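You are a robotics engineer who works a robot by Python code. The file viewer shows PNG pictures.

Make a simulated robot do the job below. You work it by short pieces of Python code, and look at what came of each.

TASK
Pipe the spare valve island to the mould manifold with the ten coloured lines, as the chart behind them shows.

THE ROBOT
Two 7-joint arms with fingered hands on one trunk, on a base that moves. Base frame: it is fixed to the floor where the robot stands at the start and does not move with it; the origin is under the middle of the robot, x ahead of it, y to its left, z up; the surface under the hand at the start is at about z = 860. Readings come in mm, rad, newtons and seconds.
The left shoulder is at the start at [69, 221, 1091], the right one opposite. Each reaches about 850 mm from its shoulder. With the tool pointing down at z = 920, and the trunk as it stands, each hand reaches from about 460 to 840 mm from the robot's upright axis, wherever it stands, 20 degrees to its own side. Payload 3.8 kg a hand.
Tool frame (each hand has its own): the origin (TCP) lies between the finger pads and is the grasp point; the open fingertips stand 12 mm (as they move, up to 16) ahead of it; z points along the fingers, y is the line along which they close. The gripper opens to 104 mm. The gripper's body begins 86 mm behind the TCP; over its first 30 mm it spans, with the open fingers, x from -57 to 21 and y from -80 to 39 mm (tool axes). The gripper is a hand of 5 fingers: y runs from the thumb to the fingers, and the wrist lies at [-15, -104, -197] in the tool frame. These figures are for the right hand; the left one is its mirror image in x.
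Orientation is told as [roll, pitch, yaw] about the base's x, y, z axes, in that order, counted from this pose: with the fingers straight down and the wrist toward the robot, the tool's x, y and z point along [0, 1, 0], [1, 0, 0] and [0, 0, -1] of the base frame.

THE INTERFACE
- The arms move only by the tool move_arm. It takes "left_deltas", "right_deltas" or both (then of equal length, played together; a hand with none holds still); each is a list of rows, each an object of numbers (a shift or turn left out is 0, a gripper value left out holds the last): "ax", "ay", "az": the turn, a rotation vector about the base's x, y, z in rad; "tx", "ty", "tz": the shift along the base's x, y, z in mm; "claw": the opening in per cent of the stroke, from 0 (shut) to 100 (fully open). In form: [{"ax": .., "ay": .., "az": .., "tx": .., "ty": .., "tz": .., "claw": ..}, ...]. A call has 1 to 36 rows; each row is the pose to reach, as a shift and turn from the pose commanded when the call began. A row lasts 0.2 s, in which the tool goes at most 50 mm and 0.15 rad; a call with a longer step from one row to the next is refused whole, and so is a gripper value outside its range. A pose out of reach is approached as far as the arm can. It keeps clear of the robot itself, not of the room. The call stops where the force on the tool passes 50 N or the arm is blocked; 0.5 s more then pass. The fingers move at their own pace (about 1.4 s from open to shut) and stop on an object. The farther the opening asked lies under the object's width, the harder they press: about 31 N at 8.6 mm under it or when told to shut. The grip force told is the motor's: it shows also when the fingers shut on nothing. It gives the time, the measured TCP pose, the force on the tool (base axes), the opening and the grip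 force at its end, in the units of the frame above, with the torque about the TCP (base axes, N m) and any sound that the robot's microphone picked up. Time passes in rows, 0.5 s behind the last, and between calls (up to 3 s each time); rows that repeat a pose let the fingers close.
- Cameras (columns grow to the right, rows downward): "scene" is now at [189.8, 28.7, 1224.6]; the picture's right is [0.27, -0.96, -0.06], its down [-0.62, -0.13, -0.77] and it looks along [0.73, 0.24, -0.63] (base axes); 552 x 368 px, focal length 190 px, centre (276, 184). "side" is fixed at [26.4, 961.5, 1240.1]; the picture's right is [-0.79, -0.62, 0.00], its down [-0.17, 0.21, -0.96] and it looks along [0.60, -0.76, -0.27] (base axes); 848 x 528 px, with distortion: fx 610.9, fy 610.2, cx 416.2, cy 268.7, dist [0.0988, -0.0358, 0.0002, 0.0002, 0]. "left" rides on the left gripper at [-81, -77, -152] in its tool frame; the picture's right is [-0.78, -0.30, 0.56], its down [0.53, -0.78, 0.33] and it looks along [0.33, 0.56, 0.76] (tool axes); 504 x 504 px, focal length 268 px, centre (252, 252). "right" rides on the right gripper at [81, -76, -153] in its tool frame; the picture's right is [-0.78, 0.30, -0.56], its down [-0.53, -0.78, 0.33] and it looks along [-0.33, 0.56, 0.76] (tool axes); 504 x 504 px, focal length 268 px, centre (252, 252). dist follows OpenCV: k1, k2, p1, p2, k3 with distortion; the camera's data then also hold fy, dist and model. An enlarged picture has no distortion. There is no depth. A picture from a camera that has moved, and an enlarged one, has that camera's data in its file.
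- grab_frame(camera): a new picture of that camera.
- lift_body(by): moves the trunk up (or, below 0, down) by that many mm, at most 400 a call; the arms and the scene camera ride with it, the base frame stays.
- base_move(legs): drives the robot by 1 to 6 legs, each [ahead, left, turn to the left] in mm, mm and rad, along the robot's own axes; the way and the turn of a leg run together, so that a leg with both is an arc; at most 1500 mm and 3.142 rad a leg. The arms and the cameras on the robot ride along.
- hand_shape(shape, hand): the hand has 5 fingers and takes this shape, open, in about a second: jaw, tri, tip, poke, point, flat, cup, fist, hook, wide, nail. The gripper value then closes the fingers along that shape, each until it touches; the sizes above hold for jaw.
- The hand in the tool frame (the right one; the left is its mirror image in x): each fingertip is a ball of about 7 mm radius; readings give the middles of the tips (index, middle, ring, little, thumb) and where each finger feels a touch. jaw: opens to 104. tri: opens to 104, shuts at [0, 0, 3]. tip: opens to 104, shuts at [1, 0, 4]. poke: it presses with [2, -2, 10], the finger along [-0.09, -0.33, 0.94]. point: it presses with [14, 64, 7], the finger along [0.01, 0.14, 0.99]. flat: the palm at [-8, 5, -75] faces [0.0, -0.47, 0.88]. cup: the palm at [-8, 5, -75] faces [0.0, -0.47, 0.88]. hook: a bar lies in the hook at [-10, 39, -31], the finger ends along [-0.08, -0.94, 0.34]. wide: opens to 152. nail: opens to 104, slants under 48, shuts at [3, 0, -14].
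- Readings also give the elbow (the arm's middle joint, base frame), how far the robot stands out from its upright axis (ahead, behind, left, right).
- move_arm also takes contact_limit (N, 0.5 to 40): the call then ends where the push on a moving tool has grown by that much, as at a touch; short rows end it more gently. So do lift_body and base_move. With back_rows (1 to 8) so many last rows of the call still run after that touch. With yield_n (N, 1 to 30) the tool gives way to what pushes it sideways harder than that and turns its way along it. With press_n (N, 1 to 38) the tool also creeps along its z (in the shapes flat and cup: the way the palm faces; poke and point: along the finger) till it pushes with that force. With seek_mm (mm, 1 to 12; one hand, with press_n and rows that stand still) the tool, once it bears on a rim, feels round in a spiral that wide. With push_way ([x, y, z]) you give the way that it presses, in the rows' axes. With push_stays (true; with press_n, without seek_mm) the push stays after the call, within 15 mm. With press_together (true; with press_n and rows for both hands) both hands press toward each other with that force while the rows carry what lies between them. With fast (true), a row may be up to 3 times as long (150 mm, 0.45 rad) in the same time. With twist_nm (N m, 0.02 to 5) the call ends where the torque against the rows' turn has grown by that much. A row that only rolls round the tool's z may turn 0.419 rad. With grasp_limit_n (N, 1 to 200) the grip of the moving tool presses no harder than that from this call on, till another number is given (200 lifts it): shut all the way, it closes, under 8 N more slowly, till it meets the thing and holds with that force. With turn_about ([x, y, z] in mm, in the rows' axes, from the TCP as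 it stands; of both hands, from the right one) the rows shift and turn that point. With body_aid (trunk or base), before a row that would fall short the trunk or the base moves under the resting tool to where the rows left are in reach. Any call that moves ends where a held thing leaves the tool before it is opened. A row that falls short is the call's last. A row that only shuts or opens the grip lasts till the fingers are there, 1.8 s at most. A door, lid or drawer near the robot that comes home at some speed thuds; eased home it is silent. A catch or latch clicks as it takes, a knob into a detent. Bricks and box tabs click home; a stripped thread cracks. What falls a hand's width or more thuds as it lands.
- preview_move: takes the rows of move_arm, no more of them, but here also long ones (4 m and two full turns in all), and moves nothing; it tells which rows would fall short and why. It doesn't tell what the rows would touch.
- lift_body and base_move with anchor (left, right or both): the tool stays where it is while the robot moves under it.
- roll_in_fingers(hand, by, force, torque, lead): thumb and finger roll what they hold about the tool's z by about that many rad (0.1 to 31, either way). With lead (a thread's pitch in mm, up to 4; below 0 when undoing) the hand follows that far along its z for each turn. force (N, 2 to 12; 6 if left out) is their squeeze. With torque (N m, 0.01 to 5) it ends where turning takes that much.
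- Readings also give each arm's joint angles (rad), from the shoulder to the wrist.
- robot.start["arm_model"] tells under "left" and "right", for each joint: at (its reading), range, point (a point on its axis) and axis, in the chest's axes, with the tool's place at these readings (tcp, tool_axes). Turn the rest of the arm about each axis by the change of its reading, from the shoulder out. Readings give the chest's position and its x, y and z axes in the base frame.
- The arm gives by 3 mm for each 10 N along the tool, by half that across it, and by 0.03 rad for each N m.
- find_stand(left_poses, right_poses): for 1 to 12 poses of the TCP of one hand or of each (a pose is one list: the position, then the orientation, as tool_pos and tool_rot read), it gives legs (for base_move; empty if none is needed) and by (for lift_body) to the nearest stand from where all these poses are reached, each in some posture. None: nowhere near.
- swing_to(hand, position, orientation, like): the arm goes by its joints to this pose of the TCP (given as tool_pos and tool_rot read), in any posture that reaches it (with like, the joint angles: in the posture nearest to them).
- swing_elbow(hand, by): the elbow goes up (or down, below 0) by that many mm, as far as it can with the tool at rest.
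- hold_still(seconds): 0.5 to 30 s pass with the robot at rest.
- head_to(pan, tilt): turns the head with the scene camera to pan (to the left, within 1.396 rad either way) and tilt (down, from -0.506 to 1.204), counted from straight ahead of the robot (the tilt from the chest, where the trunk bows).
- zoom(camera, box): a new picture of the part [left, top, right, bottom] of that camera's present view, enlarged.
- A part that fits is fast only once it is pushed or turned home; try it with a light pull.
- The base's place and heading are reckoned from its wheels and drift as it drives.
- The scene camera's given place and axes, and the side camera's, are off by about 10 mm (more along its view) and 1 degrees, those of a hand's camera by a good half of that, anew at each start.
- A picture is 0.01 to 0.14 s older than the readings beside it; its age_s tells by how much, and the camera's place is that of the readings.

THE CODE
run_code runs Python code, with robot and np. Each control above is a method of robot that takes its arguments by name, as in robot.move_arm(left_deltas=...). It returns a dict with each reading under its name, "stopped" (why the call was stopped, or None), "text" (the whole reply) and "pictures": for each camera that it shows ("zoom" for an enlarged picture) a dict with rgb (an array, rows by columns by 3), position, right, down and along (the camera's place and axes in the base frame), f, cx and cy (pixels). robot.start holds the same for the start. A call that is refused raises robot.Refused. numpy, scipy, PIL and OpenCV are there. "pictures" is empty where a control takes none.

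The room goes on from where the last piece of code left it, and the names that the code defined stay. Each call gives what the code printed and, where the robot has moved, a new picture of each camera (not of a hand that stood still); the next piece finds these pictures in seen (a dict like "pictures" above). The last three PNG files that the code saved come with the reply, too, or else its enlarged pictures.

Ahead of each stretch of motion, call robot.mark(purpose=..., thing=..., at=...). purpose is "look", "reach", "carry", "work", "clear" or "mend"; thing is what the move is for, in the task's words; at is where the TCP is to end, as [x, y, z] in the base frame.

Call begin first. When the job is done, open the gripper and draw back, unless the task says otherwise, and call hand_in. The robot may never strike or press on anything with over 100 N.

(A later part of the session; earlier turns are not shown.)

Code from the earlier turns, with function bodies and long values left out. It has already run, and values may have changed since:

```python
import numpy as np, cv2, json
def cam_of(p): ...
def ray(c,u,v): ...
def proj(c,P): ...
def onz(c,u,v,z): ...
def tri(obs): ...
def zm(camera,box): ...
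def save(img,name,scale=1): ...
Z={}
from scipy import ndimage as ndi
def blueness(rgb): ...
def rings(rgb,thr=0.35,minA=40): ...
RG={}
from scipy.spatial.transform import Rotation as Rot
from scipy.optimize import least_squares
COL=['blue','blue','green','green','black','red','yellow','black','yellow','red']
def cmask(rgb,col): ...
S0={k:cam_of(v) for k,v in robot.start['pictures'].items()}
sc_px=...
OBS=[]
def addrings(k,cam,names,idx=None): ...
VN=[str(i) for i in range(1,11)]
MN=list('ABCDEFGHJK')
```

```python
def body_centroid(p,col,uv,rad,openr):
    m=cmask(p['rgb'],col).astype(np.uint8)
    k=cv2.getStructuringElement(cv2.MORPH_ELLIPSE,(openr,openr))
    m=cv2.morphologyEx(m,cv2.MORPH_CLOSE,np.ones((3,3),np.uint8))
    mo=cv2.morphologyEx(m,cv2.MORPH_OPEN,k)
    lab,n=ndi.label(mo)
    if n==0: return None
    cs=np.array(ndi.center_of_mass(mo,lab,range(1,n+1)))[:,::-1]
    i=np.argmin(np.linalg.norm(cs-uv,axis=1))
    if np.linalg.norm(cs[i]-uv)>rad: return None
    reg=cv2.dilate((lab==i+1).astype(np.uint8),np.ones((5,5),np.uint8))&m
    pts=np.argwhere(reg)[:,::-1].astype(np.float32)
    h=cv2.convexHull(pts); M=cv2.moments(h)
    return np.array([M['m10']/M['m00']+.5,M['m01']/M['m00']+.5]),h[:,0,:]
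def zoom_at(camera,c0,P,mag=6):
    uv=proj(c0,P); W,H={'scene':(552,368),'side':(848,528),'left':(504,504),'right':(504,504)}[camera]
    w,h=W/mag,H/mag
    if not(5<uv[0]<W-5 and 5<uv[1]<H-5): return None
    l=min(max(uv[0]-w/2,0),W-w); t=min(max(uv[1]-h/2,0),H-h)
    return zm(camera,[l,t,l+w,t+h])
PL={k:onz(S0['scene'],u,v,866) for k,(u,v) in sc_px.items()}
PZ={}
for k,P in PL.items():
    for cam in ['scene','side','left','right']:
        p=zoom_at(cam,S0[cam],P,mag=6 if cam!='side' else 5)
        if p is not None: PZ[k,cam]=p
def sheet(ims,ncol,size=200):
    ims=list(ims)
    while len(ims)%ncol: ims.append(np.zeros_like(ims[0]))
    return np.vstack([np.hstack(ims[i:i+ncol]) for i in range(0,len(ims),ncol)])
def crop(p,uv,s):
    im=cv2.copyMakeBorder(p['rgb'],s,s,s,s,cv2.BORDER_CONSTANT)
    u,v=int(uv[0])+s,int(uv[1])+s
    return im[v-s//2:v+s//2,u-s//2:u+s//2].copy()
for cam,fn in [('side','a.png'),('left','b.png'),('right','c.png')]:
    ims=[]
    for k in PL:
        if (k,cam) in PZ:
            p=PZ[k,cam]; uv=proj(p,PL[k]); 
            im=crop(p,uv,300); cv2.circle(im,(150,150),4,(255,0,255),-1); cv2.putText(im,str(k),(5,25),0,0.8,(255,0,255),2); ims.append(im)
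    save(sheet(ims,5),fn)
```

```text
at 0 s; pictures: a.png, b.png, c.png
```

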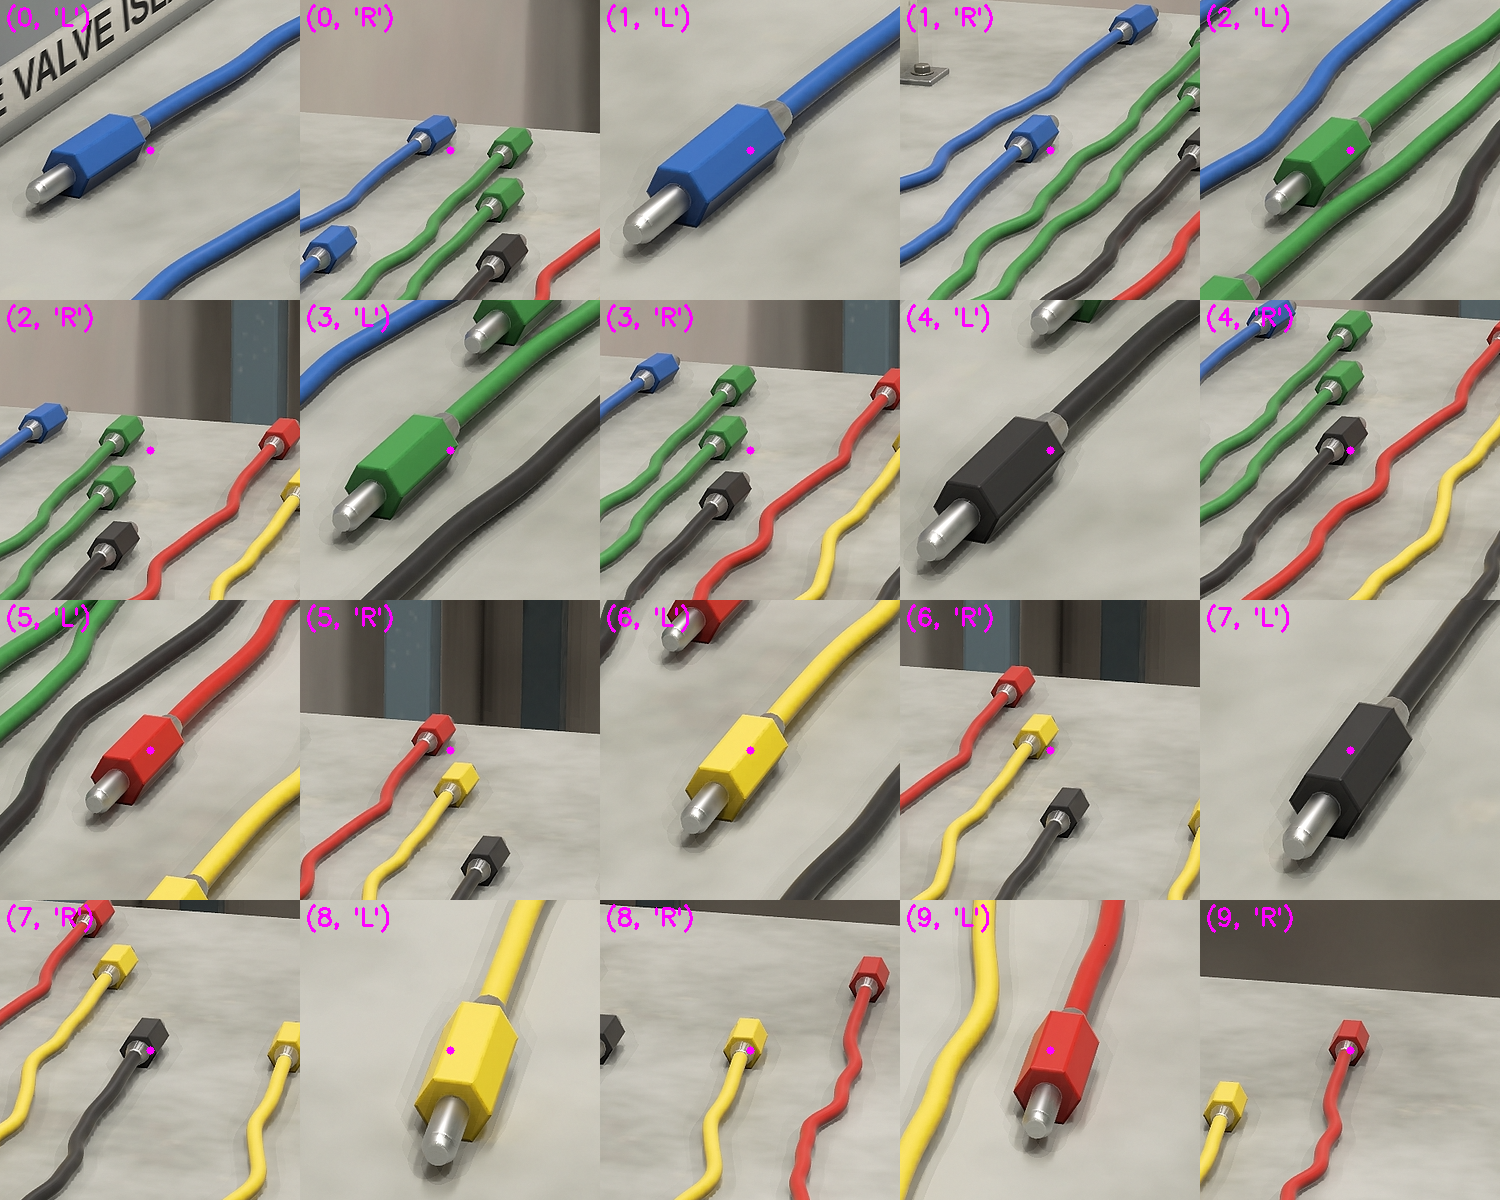

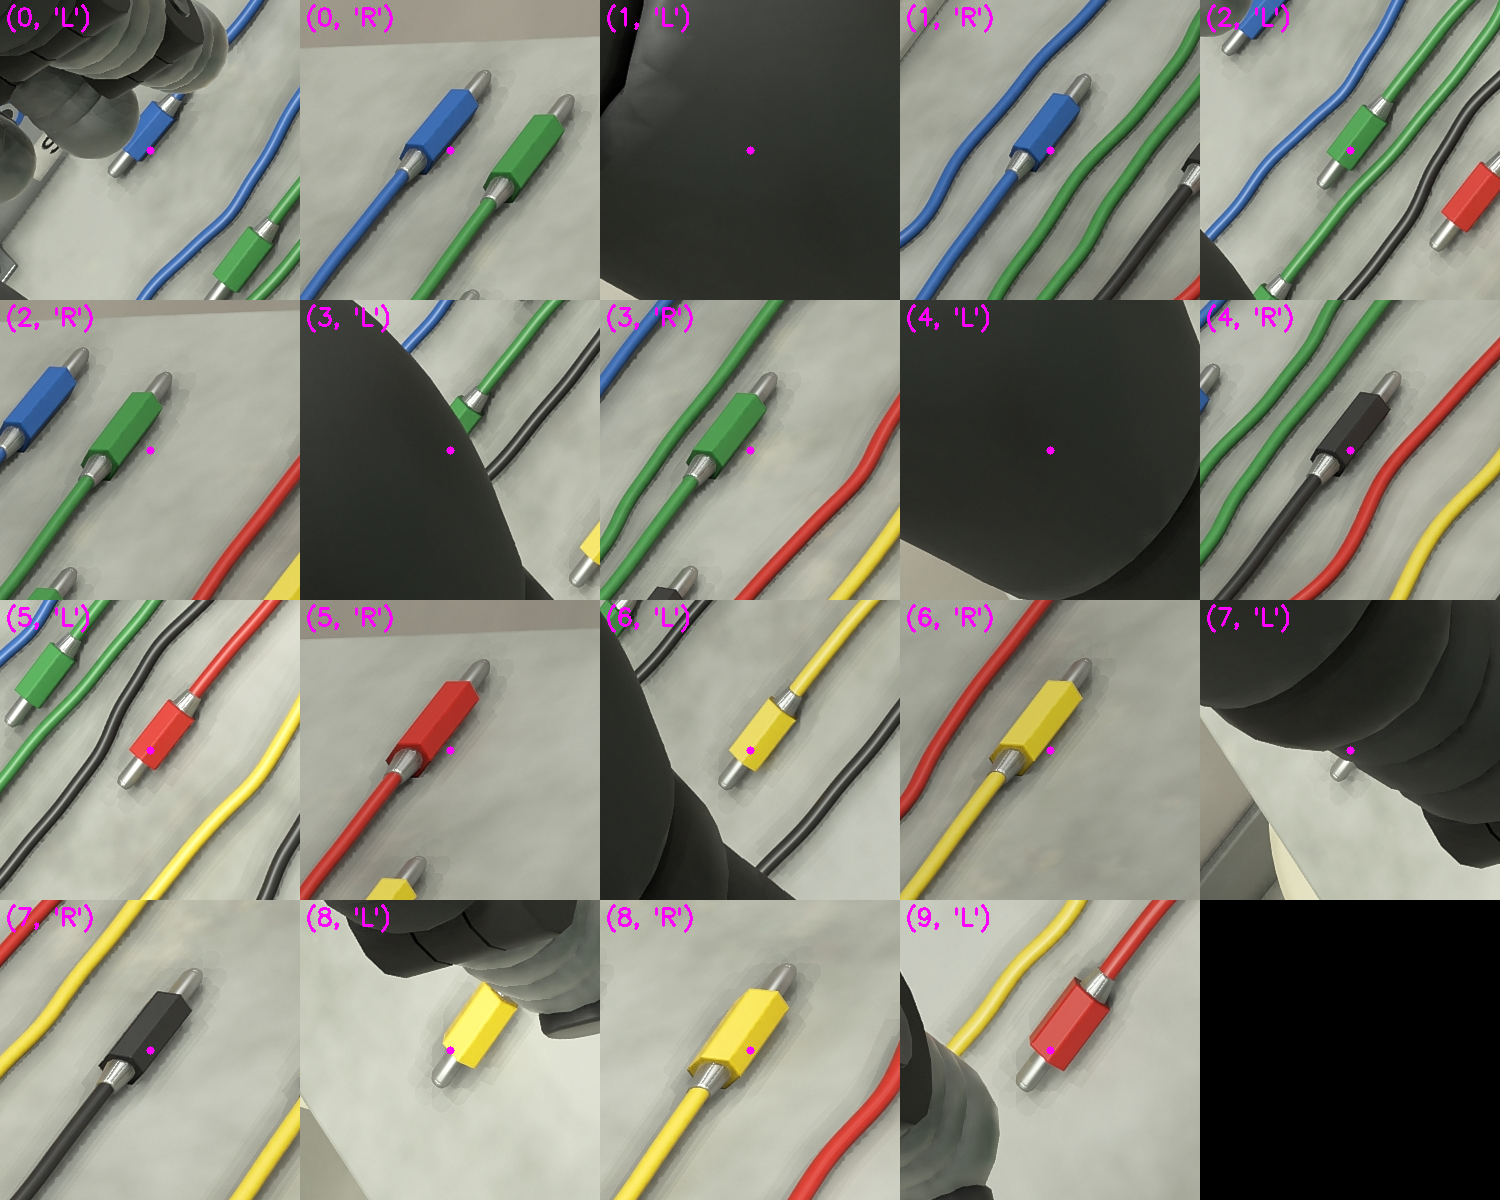

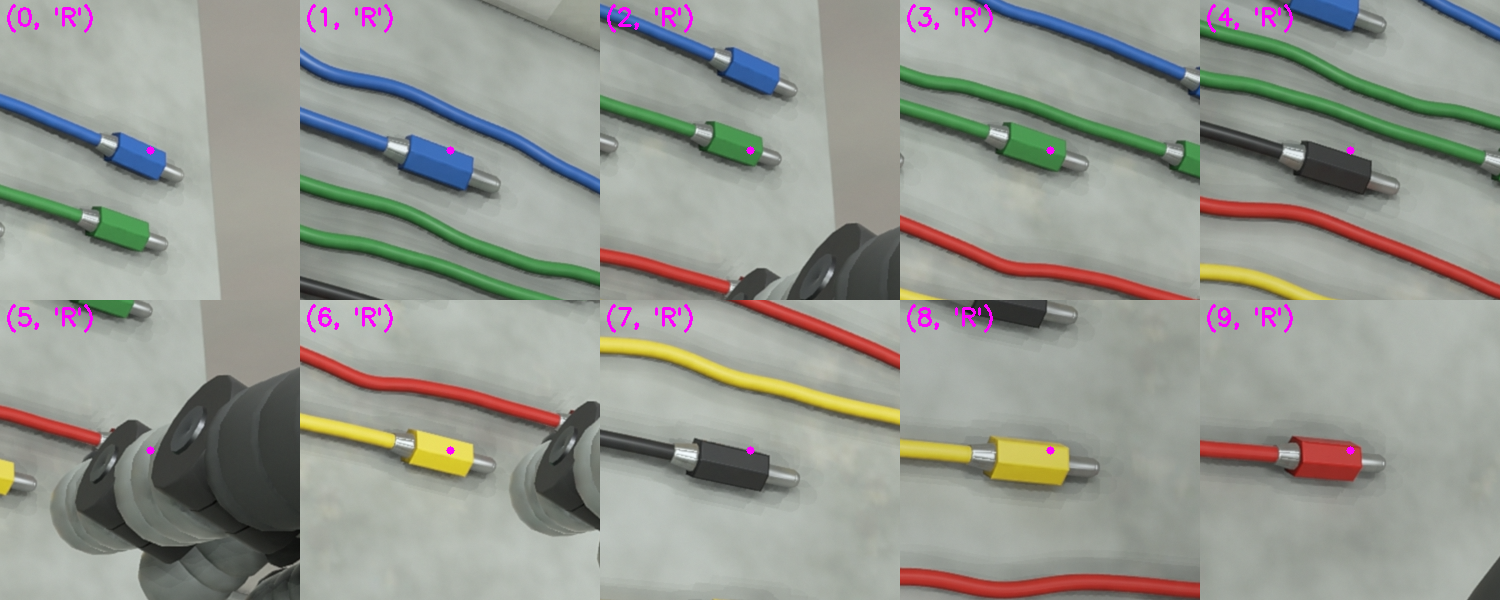

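```python
bad={((0,'L'),'left'),((1,'L'),'left'),((3,'L'),'left'),((4,'L'),'left'),((7,'L'),'left'),((8,'L'),'left'),((5,'R'),'right')}
OBSP=[];ims={'scene':[],'side':[],'left':[],'right':[]};HULL={}
for (k,cam),p in PZ.items():
    if (k,cam) in bad: continue
    uv=proj(p,PL[k]); dist=np.linalg.norm(PL[k]-p['position']); pxmm=p['f']/dist
    r=body_centroid(p,COL[k[0]],uv,70,int(9.5*pxmm)|1)
    if r is None: print('none',k,cam); continue
    c,h=r; HULL[k,cam]=h
    OBSP.append((cam,cam_of(p),k,c[0],c[1]))
    q=dict(p); q['rgb']=p['rgb'].copy(); cv2.polylines(q['rgb'],[h.astype(np.int32)],True,(255,0,255),1)
    ims[cam].append(crop(q,c,150))
save(sheet(ims['scene']+ims['side']+ims['left']+ims['right'],10),'a.png')
def corr(c,d):
    # d: shift(3) and rotation(3) in the camera's own axes
    R=np.stack([c['right'],c['down'],c['along']],1)
    U,_,Vt=np.linalg.svd(R);R=U@Vt
    R2=R@Rot.from_rotvec(d[3:6]).as_matrix()
    o=dict(c);o['position']=c['position']+R@d[:3];o['right'],o['down'],o['along']=R2.T
    return o
CN=['scene','side','left','right']
keys=list(PL)
def unpack(x):
    cams={n:x[6*i:6*i+6] for i,n in enumerate(CN)}
    o=24
    V0=x[o:o+2];M0=x[o+2:o+4];aV,aM,pitch,zp,zb=x[o+4:o+9];o+=9
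    pts={}
    for i,n in enumerate(VN): pts[n]=np.r_[V0+i*pitch*np.array([np.sin(aV),-np.cos(aV)]),zp]
    for i,n in enumerate(MN): pts[n]=np.r_[M0+i*pitch*np.array([np.sin(aM),-np.cos(aM)]),zp]
    for i,k in enumerate(keys): pts[k]=np.r_[x[o+2*i:o+2*i+2],zb]
    return cams,pts
SIG={'scene':[6,6,10,.012,.012,.012],'side':[6,6,10,.012,.012,.012],'left':[3.5,3.5,6,.007,.007,.007],'right':[3.5,3.5,6,.007,.007,.007]}
def res(x):
    cams,pts=unpack(x);r=[]
    for cn,c,k,u,v in OBS+OBSP:
        cc=corr(c,cams[cn]); mmpx=np.linalg.norm(pts[k]-cc['position'])/cc['f']
        r+=list((proj(cc,pts[k])-[u,v])*mmpx/(0.15 if isinstance(k,str) else 0.5))
    for n in CN: r+=list(cams[n]/SIG[n])
    return np.array(r)
x0=np.r_[np.zeros(24),749,609,886,254,.375,.375,31.5,905,866,np.concatenate([PL[k][:2] for k in keys])]
sol=least_squares(res,x0,loss='soft_l1',x_scale='jac')
CC,PT=unpack(sol.x)
print(np.sqrt(np.mean(sol.fun**2)))
for n in CN: print(n,np.round(CC[n],4))
print(np.round(sol.x[24:33],3))
cov=np.linalg.inv(sol.jac.T@sol.jac); print(np.round(np.sqrt(np.diag(cov))[24:33],3))
ang=sol.x[28]
ex=np.array([np.cos(ang),np.sin(ang),0]);ey=np.array([-np.sin(ang),np.cos(ang),0])
for k,P in PT.items(): print(k,np.round(P,1),np.round([P@ex,P@ey],1))
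```

```text
0.855890711989796
scene [-1.2832e+00  3.0030e+00  4.9393e+00  8.6000e-03  3.8000e-03 -3.1000e-03]
side [ 5.66900e+00 -3.05300e-01  3.80411e+01 -4.70000e-03 -1.30000e-03
  3.50000e-03]
left [-3.0450e-01  3.3890e+00  1.4387e+00 -2.4000e-03  2.8000e-03  1.5000e-03]
right [ 2.7469 -3.0055 -1.1077  0.0034  0.0053  0.0053]
[7.37983e+02 5.94505e+02 8.79658e+02 2.50568e+02 3.91000e-01 3.90000e-01
 3.13200e+01 9.08678e+02 8.69074e+02]
[6.464e+00 6.814e+00 7.958e+00 4.111e+00 5.000e-03 4.000e-03 4.270e-01
 5.911e+00 6.352e+00]
1 [738.  594.5 908.7] [908.8 268.6]
2 [749.9 565.5 908.7] [908.8 237.3]
3 [761.8 536.6 908.7] [908.8 206. ]
4 [773.8 507.6 908.7] [908.8 174.7]
5 [785.7 478.7 908.7] [908.8 143.3]
6 [797.6 449.7 908.7] [908.8 112. ]
7 [809.6 420.8 908.7] [908.8  80.7]
8 [821.5 391.8 908.7] [908.8  49.4]
9 [833.4 362.8 908.7] [908.8  18.1]
10 [845.3 333.9 908.7] [908.8 -13.3]
A [879.7 250.6 908.7] [ 908.8 -103.4]
B [891.6 221.6 908.7] [ 908.8 -134.7]
C [903.5 192.6 908.7] [ 908.8 -166. ]
D [915.4 163.7 908.7] [ 908.8 -197.3]
E [927.3 134.7 908.7] [ 908.8 -228.6]
F [939.3 105.8 908.7] [ 908.7 -260. ]
G [951.2  76.8 908.7] [ 908.7 -291.3]
H [963.1  47.8 908.7] [ 908.7 -322.6]
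J [975.   18.9 908.7] [ 908.7 -353.9]
K [987.  -10.1 908.7] [ 908.7 -385.2]
(0, 'L') [738.1 491.1 869.1] [869.5 173. ]
(0, 'R') [ 951.  -134.   869.1] [ 828.2 -486.1]
(1, 'L') [611.4 645.2 869.1] [811.1 363.7]
(1, 'R') [863.6  34.4 869.1] [ 811.6 -297.1]
(2, 'L') [650.6 469.6 869.1] [780.4 186.4]
(2, 'R') [ 907.4 -139.3  869.1] [ 785.9 -474.4]
(3, 'L') [603.3 543.4 869.1] [764.8 272.6]
(3, 'R') [855.7 -67.7 869.1] [ 765.4 -388.5]
(4, 'L') [547.9 610.3 869.1] [739.  355.6]
(4, 'R') [ 7.987e+02 -2.000e-01  8.691e+02] [ 738.4 -304.4]
(5, 'L') [596.9 432.2 869.1] [716.5 172.2]
(5, 'R') [ 845.9 -180.6  869.1] [ 713.4 -489.2]
(6, 'L') [527.7 489.8 869.1] [674.5 251.9]
(6, 'R') [ 788.5 -118.4  869.1] [ 684.  -409.8]
(7, 'L') [454.  573.5 869.1] [638.2 357.4]
(7, 'R') [714.1 -35.  869.1] [ 646.9 -304.4]
(8, 'L') [371.2 527.3 869.1] [544.1 346.2]
(8, 'R') [666.2 -66.5 869.1] [ 590.7 -315.2]
(9, 'L') [394.  422.9 869.1] [525.4 241. ]
(9, 'R') [ 674.9 -178.1  869.1] [ 556.2 -421.7]
at 0 s; pictures: a.png
```

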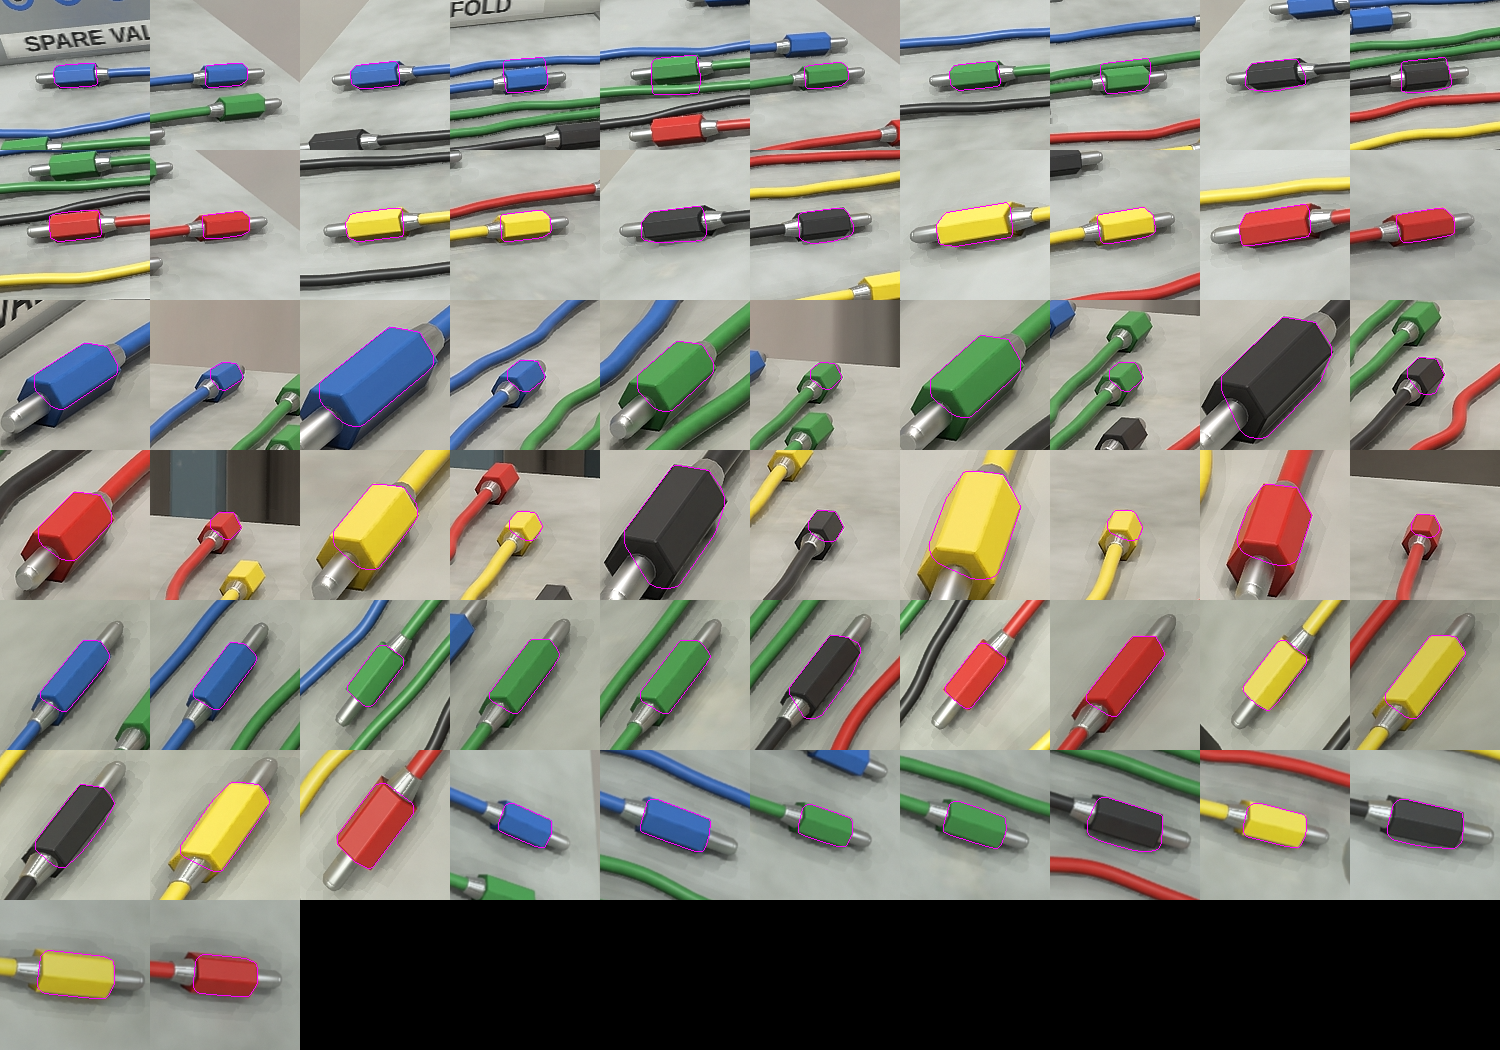

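```python
def T(P): 
    P=np.asarray(P,float); return np.stack([P@ex,P@ey,P[...,2]],-1)
sc=corr(S0['scene'],CC['scene']); sd=corr(S0['side'],CC['side'])
for nm,uv in [('front-left',(55,260)),('front-right',(470,206)),('back-left',(155,139)),('back-right',(361,121))]:
    print(nm,np.round(T(onz(sc,*uv,861))))
scV=corr(cam_of(Z['scV']),CC['scene']); scM=corr(cam_of(Z['scM']),CC['scene'])
def onX(c,u,v,X):
    d=ray(c,u,v); t=(X-c['position']@ex)/(d@ex); return c['position']+t*d
print('V top right front',np.round(T(onX(scV,996/2,233/2,908.8)),1),'bottom',np.round(T(onX(scV,1027/2,487/2,908.8)),1))
print('V top left front',np.round(T(onX(scV,11/2,328/2,908.8)),1),'bottom',np.round(T(onX(scV,120/2,580/2,908.8)),1))
print('M top left',np.round(T(onX(scM,88/2,308/2,908.8)),1),'M top right',np.round(T(onX(scM,1014/2,218/2,908.8)),1))
print('chart bottom left',np.round(T(tri([(scV,321/2,100/2),(sd,111,276)]))))
print('chart bottom right',np.round(T(tri([(scM,687/2,60/2),(sd,293,209)]))))
print('chart top left',np.round(T(onX(sd,70,18,1020))))
print('solenoid 1 top front left',np.round(T(tri([(scV,24/2,236/2),(corr(cam_of(Z['sdV']),CC['side']),66,180)]))))
for uv in [(28,156),(0,170),(55,232),(47,207)]: print('left furniture',uv,np.round(T(onz(sc,*uv,800))),np.round(T(onz(sc,*uv,0))))
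a=zm('side',[500,0,660,135]); b=zm('side',[430,0,620,100]); c=zm('side',[660,0,848,528])
save(np.vstack([a['rgb'],b['rgb']]),'a.png'); save(c['rgb'],'b.png')
```

```text
front-left [461. 419. 861.]
front-right [ 459. -537.  861.]
back-left [1058.  428.  861.]
back-right [1032. -537.  861.]
V top right front [908.8 -38.  957.4] bottom [908.8 -38.1 861.5]
V top left front [908.8 292.3 956.9] bottom [908.8 292.3 861.4]
M top left [908.8 -78.9 956.3] M top right [ 908.8 -409.5  957. ]
chart bottom left [995. 196. 997.]
chart bottom right [ 992. -312.  997.]
chart top left [1020.  168. 1313.]
solenoid 1 top front left [917. 280. 984.]
left furniture (28, 156) [1149. 1096.  800.] [2982. 3272.    0.]
left furniture (0, 170) [1029. 1112.  800.] [2634. 3320.    0.]
left furniture (55, 232) [605. 570. 800.] [1399. 1742.    0.]
left furniture (47, 207) [725. 684. 800.] [1750. 2074.    0.]
at 0 s; pictures: a.png, b.png
```

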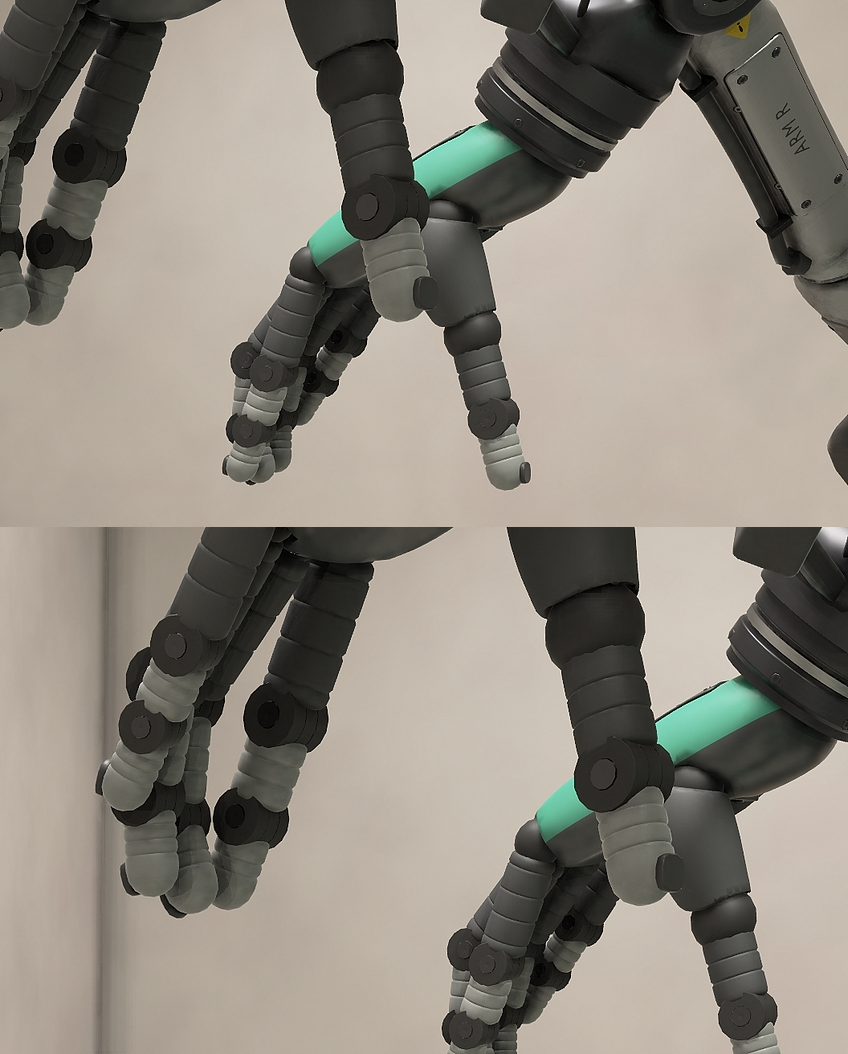

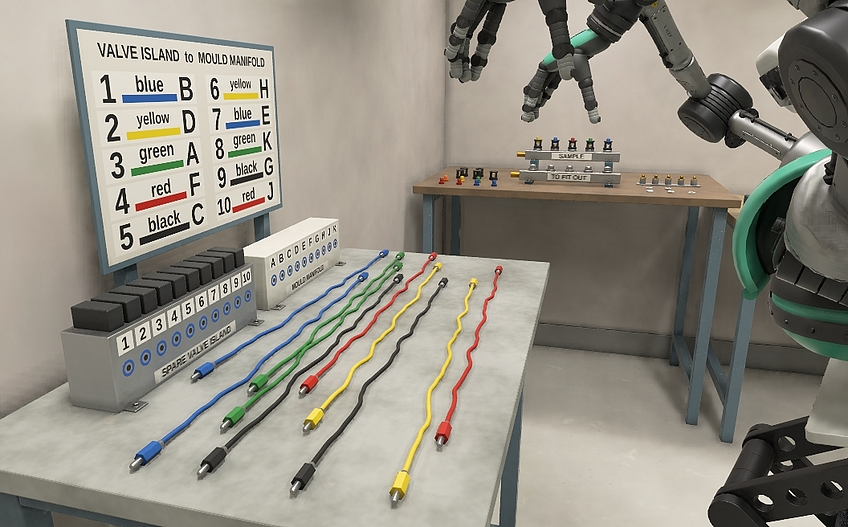

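```python
DIM=dict(R=9.2,L=30.,rn=3.9,Ln=15.,rf1=5.,rf2=3.6,Lf=9.,rt=3.)
def frame_from(axis,roll=0.):
    a=np.asarray(axis,float);a=a/np.linalg.norm(a)
    s=np.cross([0,0,1.],a);s/=np.linalg.norm(s);u=np.cross(a,s)
    return np.stack([a,s*np.cos(roll)+u*np.sin(roll),-s*np.sin(roll)+u*np.cos(roll)],1)
def ringpts(x,r,n): 
    t=np.arange(n)*2*np.pi/n; return np.stack([np.full(n,x),r*np.cos(t),r*np.sin(t)],1)
def plug_parts(D):
    L=D['L']/2
    body=np.vstack([ringpts(L,D['R'],6),ringpts(-L,D['R'],6)])
    nip=np.vstack([ringpts(L,D['rn'],16),ringpts(L+D['Ln']-3,D['rn'],16),ringpts(L+D['Ln']-1,D['rn']*.8,16),ringpts(L+D['Ln'],D['rn']*.55,16)])
    fer=np.vstack([ringpts(-L,D['rf1'],16),ringpts(-L-D['Lf'],D['rf2'],16)])
    return body,nip,fer
def draw_plug(img,c,P,R,D=None,color=(255,0,255),s=1):
    D=D or DIM
    for i,part in enumerate(plug_parts(D)):
        uv=(proj(c,P+part@R.T)*s-0.5).astype(np.float32)
        h=cv2.convexHull(uv)[:,0,:]
        cv2.polylines(img,[np.round(h*16).astype(np.int32)],True,color,1,cv2.LINE_AA,4)
def render_body(c,P,R,D,shape,off=(0,0),ss=2):
    body,nip,fer=plug_parts(D)
    im=np.zeros((shape[0]*ss,shape[1]*ss),np.uint8)
    def fill(part,val):
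        uv=((proj(c,P+part@R.T)-off)*ss-0.5).astype(np.float32)
        cv2.fillConvexPoly(im,np.round(cv2.convexHull(uv)[:,0,:]*16).astype(np.int32),val,cv2.LINE_8,4)
    fill(body,255)
    x=(c['position']-P)@R[:,0]
    if x>D['L']/2: fill(nip,0)
    if x<-D['L']/2: fill(fer,0)
    return cv2.resize(im,(shape[1],shape[0]),interpolation=cv2.INTER_AREA)/255.
from scipy.optimize import minimize
def getroi(p,c,P,col,half=32):
    uv=proj(c,P); s=int(half*c['f']/np.linalg.norm(P-c['position']))
    H,W=p['rgb'].shape[:2]
    l,t,r,b=max(0,int(uv[0])-s),max(0,int(uv[1])-s),min(W,int(uv[0])+s),min(H,int(uv[1])+s)
    return cmask(p['rgb'][t:b,l:r],col).astype(float),(l,t)
def fit_dims(k,cams):
    sgn=1 if k[1]=='L' else -1
    data=[]
    for cam in cams:
        p=PZ[k,cam];c=corr(cam_of(p),CC[cam]);m,off=getroi(p,c,PT[k],COL[k[0]]);data.append((c,m,off))
    def f(x):
        D=dict(DIM,R=x[4],L=x[5]);a=ang+sgn*np.pi/2+x[3]/30
        R=frame_from([np.cos(a),np.sin(a),0]);e=0
        for c,m,off in data:
            r=render_body(c,PT[k]+x[:3],R,D,m.shape,off); e+=(r*(1-2*m)).sum()*(np.linalg.norm(PT[k]-c['position'])/c['f'])**2
        return e
    s=minimize(f,[0,0,0,0,9.2,30],method='Nelder-Mead',options=dict(initial_simplex=np.array([0,0,0,0,9.2,30])+np.vstack([np.zeros(6),np.eye(6)*1.5]),xatol=.03,fatol=.05,maxfev=900))
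    return s.x
ims=[]
for k,cams in [((8,'R'),['scene','left','right']),((9,'L'),['scene','left','side']),((6,'L'),['scene','left','side']),((6,'R'),['scene','left','right']),((5,'L'),['scene','left','side'])]:
    x=fit_dims(k,cams);print(k,np.round(x,2))
    a=ang+(1 if k[1]=='L' else -1)*np.pi/2+x[3]/30;R=frame_from([np.cos(a),np.sin(a),0])
    for cam in cams:
        p=PZ[k,cam];c=corr(cam_of(p),CC[cam]);im=cv2.resize(p['rgb'],None,fx=2,fy=2,interpolation=cv2.INTER_CUBIC)
        draw_plug(im,c,PT[k]+x[:3],R,dict(DIM,R=x[4],L=x[5]),s=2);ims.append(crop({'rgb':im},proj(c,PT[k])*2,400))
save(sheet(ims[:9],3),'a.png')
```

```text
(8, 'R') [-0.7   2.29 -0.49  2.11  7.53 25.67]
(9, 'L') [ 1.04 -0.89 -0.75  1.36  7.38 25.43]
(6, 'L') [ 1.87  0.47 -2.16  1.54  7.62 25.43]
(6, 'R') [-0.34  2.58 -0.71  1.15  7.67 26.06]
(5, 'L') [ 1.94  0.7  -2.24  0.52  7.1  25.6 ]
at 0 s; pictures: a.png
```

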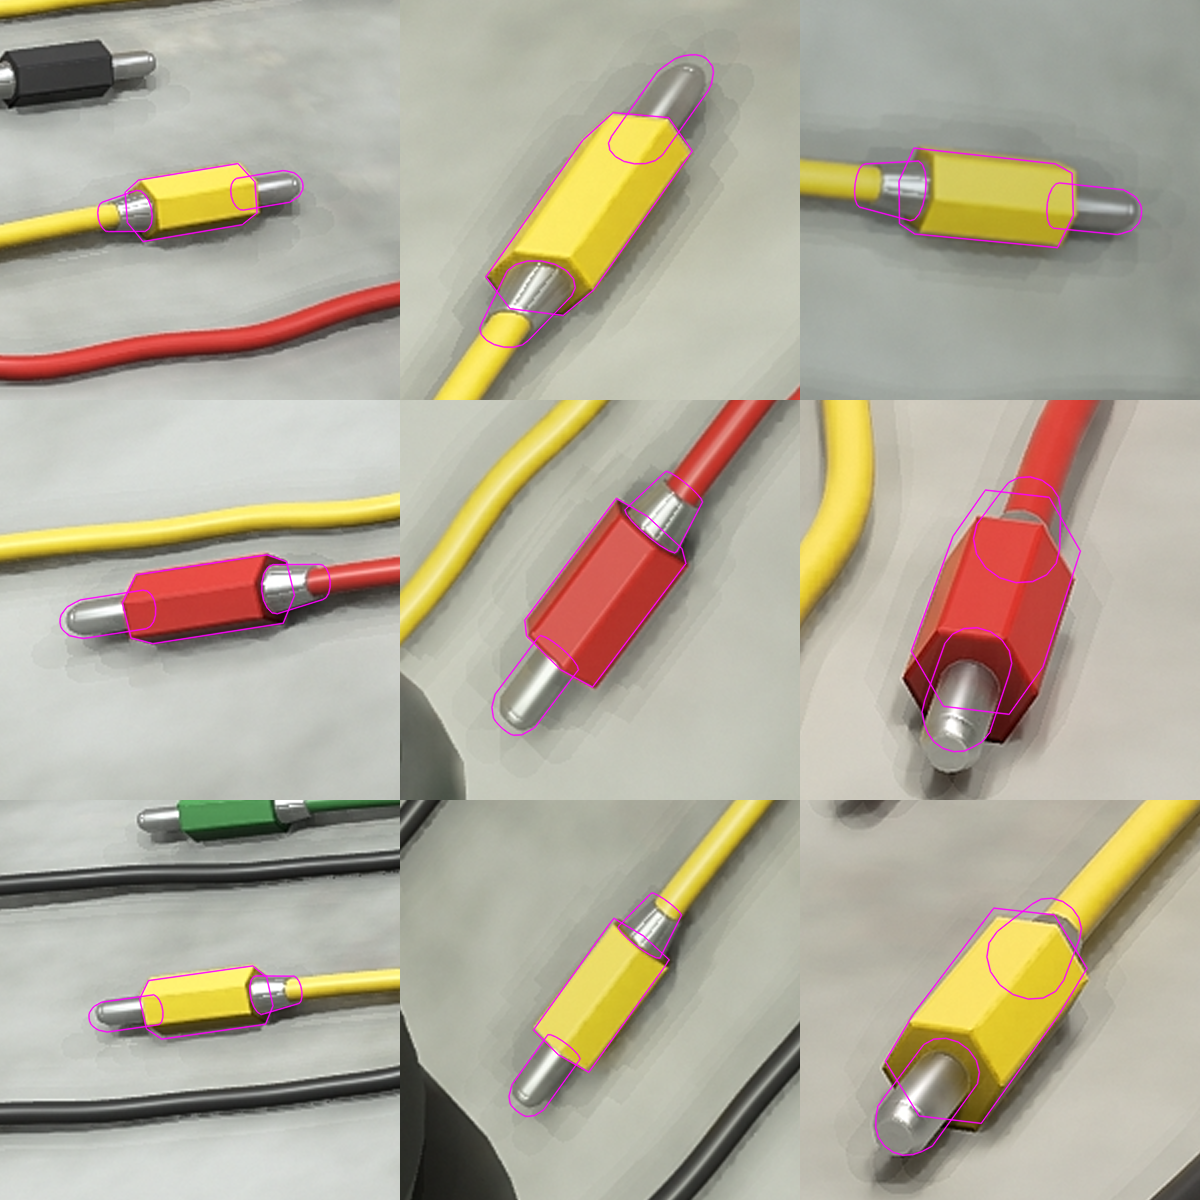

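```python
DIM=dict(R=7.5,L=26.,rn=3.2,Ln=14.,rf1=4.3,rf2=3.0,Lf=7.,rt=2.5)
def nm(f,x0,step,maxfev=400):
    x0=np.array(x0,float)
    return minimize(f,x0,method='Nelder-Mead',options=dict(initial_simplex=x0+np.vstack([np.zeros(len(x0)),np.diag(step)]),xatol=.02,fatol=.05,maxfev=maxfev))
def axis_of(a): return np.array([np.cos(a),np.sin(a),0])
YAW={}
OBSP=[]
for k in keys:
    a0=ang+(1 if k[1]=='L' else -1)*np.pi/2; ys=[]
    for cam in CN:
        if (k,cam) not in PZ or (k,cam) in bad: continue
        p=PZ[k,cam];c=corr(cam_of(p),CC[cam]);m,off=getroi(p,c,PT[k],COL[k[0]])
        def f(x):
            return (render_body(c,PT[k]+x[0]*c['right']+x[1]*c['down'],frame_from(axis_of(a0+x[2]/30)),DIM,m.shape,off)*(1-2*m)).sum()
        s=nm(f,[0,0,0],[1.5,1.5,2])
        uv=proj(c,PT[k]+s.x[0]*c['right']+s.x[1]*c['down']); ys.append(round(float(np.degrees(s.x[2]/30)),1))
        if COL[k[0]]!='black' : OBSP.append((cam,cam_of(p),k,uv[0],uv[1]))
        elif cam!='side': OBSP.append((cam,cam_of(p),k,uv[0],uv[1]))
    YAW[k]=a0+np.radians(np.median(ys)); print(k,ys)
SIG={'scene':[6,6,12,.012,.012,.012],'side':[6,6,15,.012,.012,.012],'left':[3.5,3.5,6,.007,.007,.007],'right':[3.5,3.5,6,.007,.007,.007]}
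sol=least_squares(res,sol.x,loss='soft_l1',x_scale='jac')
CC,PT=unpack(sol.x)
np.set_printoptions(suppress=True,linewidth=170)
print(np.sqrt(np.mean(sol.fun**2)))
for n in CN: print(n,np.round(CC[n],4))
print(np.round(sol.x[24:33],3))
cov=np.linalg.inv(sol.jac.T@sol.jac); print(np.round(np.sqrt(np.diag(cov))[24:33],3))
ang=sol.x[28]
ex=np.array([np.cos(ang),np.sin(ang),0]);ey=np.array([-np.sin(ang),np.cos(ang),0])
for k,P in PT.items(): print(k,np.round(P,1),np.round(T(P),1))
```

```text
(0, 'L') [-8.7, -1.3]
(0, 'R') [0.5, -0.5, -0.6, -0.9]
(1, 'L') [-4.2, 2.7]
(1, 'R') [3.5, 2.9, 1.7, -0.1]
(2, 'L') [5.4, 1.9, 0.9]
(2, 'R') [2.7, 3.1, 1.9, 1.4]
(3, 'L') [-4.2, 2.2]
(3, 'R') [3.5, 2.6, 0.8, 0.6]
(4, 'L') [1.1, -0.0]
(4, 'R') [2.3, 0.8, -1.2, -3.3]
(5, 'L') [-1.1, 1.3, -0.5]
(5, 'R') [3.5, 1.6, 0.1]
(6, 'L') [-0.2, 1.1, 0.2]
(6, 'R') [1.4, 1.1, 1.7, 0.8]
(7, 'L') [0.3, 0.8]
(7, 'R') [-1.0, 1.6, 0.6, 0.5]
(8, 'L') [3.0, 4.1]
(8, 'R') [5.1, 4.2, 4.1, 4.0]
(9, 'L') [-0.7, 2.4, 2.5]
(9, 'R') [6.3, 2.8, 2.1]
0.3433920402616606
scene [ 0.3174  6.9462  6.0656  0.0138  0.0025 -0.0034]
side [ 2.7912 -1.9564 32.4419 -0.0063 -0.0012 -0.0013]
left [-1.3437  3.0363  1.5539 -0.002   0.0022  0.0007]
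right [ 2.7011 -1.5814  0.5434  0.008   0.0064  0.0073]
[741.587 597.818 884.496 251.64    0.391   0.392  31.538 906.563 864.2  ]
[6.021 7.187 7.758 4.212 0.004 0.004 0.444 6.291 6.797]
1 [741.6 597.8 906.6] [913.6 269.6 906.6]
2 [753.6 568.7 906.6] [913.6 238.1 906.6]
3 [765.7 539.5 906.6] [913.6 206.5 906.6]
4 [777.7 510.4 906.6] [913.6 175.  906.6]
5 [789.7 481.2 906.6] [913.6 143.5 906.6]
6 [801.8 452.1 906.6] [913.6 111.9 906.6]
7 [813.8 422.9 906.6] [913.6  80.4 906.6]
8 [825.8 393.8 906.6] [913.6  48.9 906.6]
9 [837.9 364.6 906.6] [913.6  17.3 906.6]
10 [849.9 335.4 906.6] [913.6 -14.2 906.6]
A [884.5 251.6 906.6] [ 913.6 -104.9  906.6]
B [896.5 222.5 906.6] [ 913.6 -136.4  906.6]
C [908.6 193.3 906.6] [ 913.6 -168.   906.6]
D [920.6 164.2 906.6] [ 913.6 -199.5  906.6]
E [932.6 135.  906.6] [ 913.6 -231.   906.6]
F [944.7 105.9 906.6] [ 913.6 -262.6  906.6]
G [956.7  76.7 906.6] [ 913.6 -294.1  906.6]
H [968.7  47.6 906.6] [ 913.6 -325.7  906.6]
J [980.8  18.4 906.6] [ 913.6 -357.2  906.6]
K [992.8 -10.7 906.6] [ 913.6 -388.7  906.6]
(0, 'L') [744.2 494.4 864.2] [876.5 173.  864.2]
(0, 'R') [ 958.5 -134.   864.2] [ 834.9 -489.6  864.2]
(1, 'L') [616.9 649.3 864.2] [817.9 364.8 864.2]
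(1, 'R') [870.4  35.2 864.2] [ 817.9 -299.6  864.2]
(2, 'L') [655.5 472.9 864.2] [786.4 187.  864.2]
(2, 'R') [ 914.3 -139.3  864.2] [ 792.  -477.6  864.2]
(3, 'L') [608.7 546.6 864.2] [771.2 273.  864.2]
(3, 'R') [862.1 -67.2 864.2] [ 771.3 -391.1  864.2]
(4, 'L') [552.3 612.7 864.2] [744.3 355.6 864.2]
(4, 'R') [805.2   0.1 864.2] [ 744.3 -307.2  864.2]
(5, 'L') [601.6 434.7 864.2] [722.  172.2 864.2]
(5, 'R') [ 852.  -180.4  864.2] [ 718.7 -491.8  864.2]
(6, 'L') [531.9 492.3 864.2] [679.5 252.1 864.2]
(6, 'R') [ 794.2 -118.1  864.2] [ 689.  -412.2  864.2]
(7, 'L') [457.9 575.  864.2] [642.6 356.8 864.2]
(7, 'R') [719.1 -34.2 864.2] [ 651.6 -306.   864.2]
(8, 'L') [374.1 528.5 864.2] [547.5 345.7 864.2]
(8, 'R') [670.3 -66.2 864.2] [ 594.3 -316.9  864.2]
(9, 'L') [396.7 424.  864.2] [528.4 240.5 864.2]
(9, 'R') [ 678.3 -177.6  864.2] [ 559.2 -422.9  864.2]
at 0 s; pictures: none, as the robot has not moved
```

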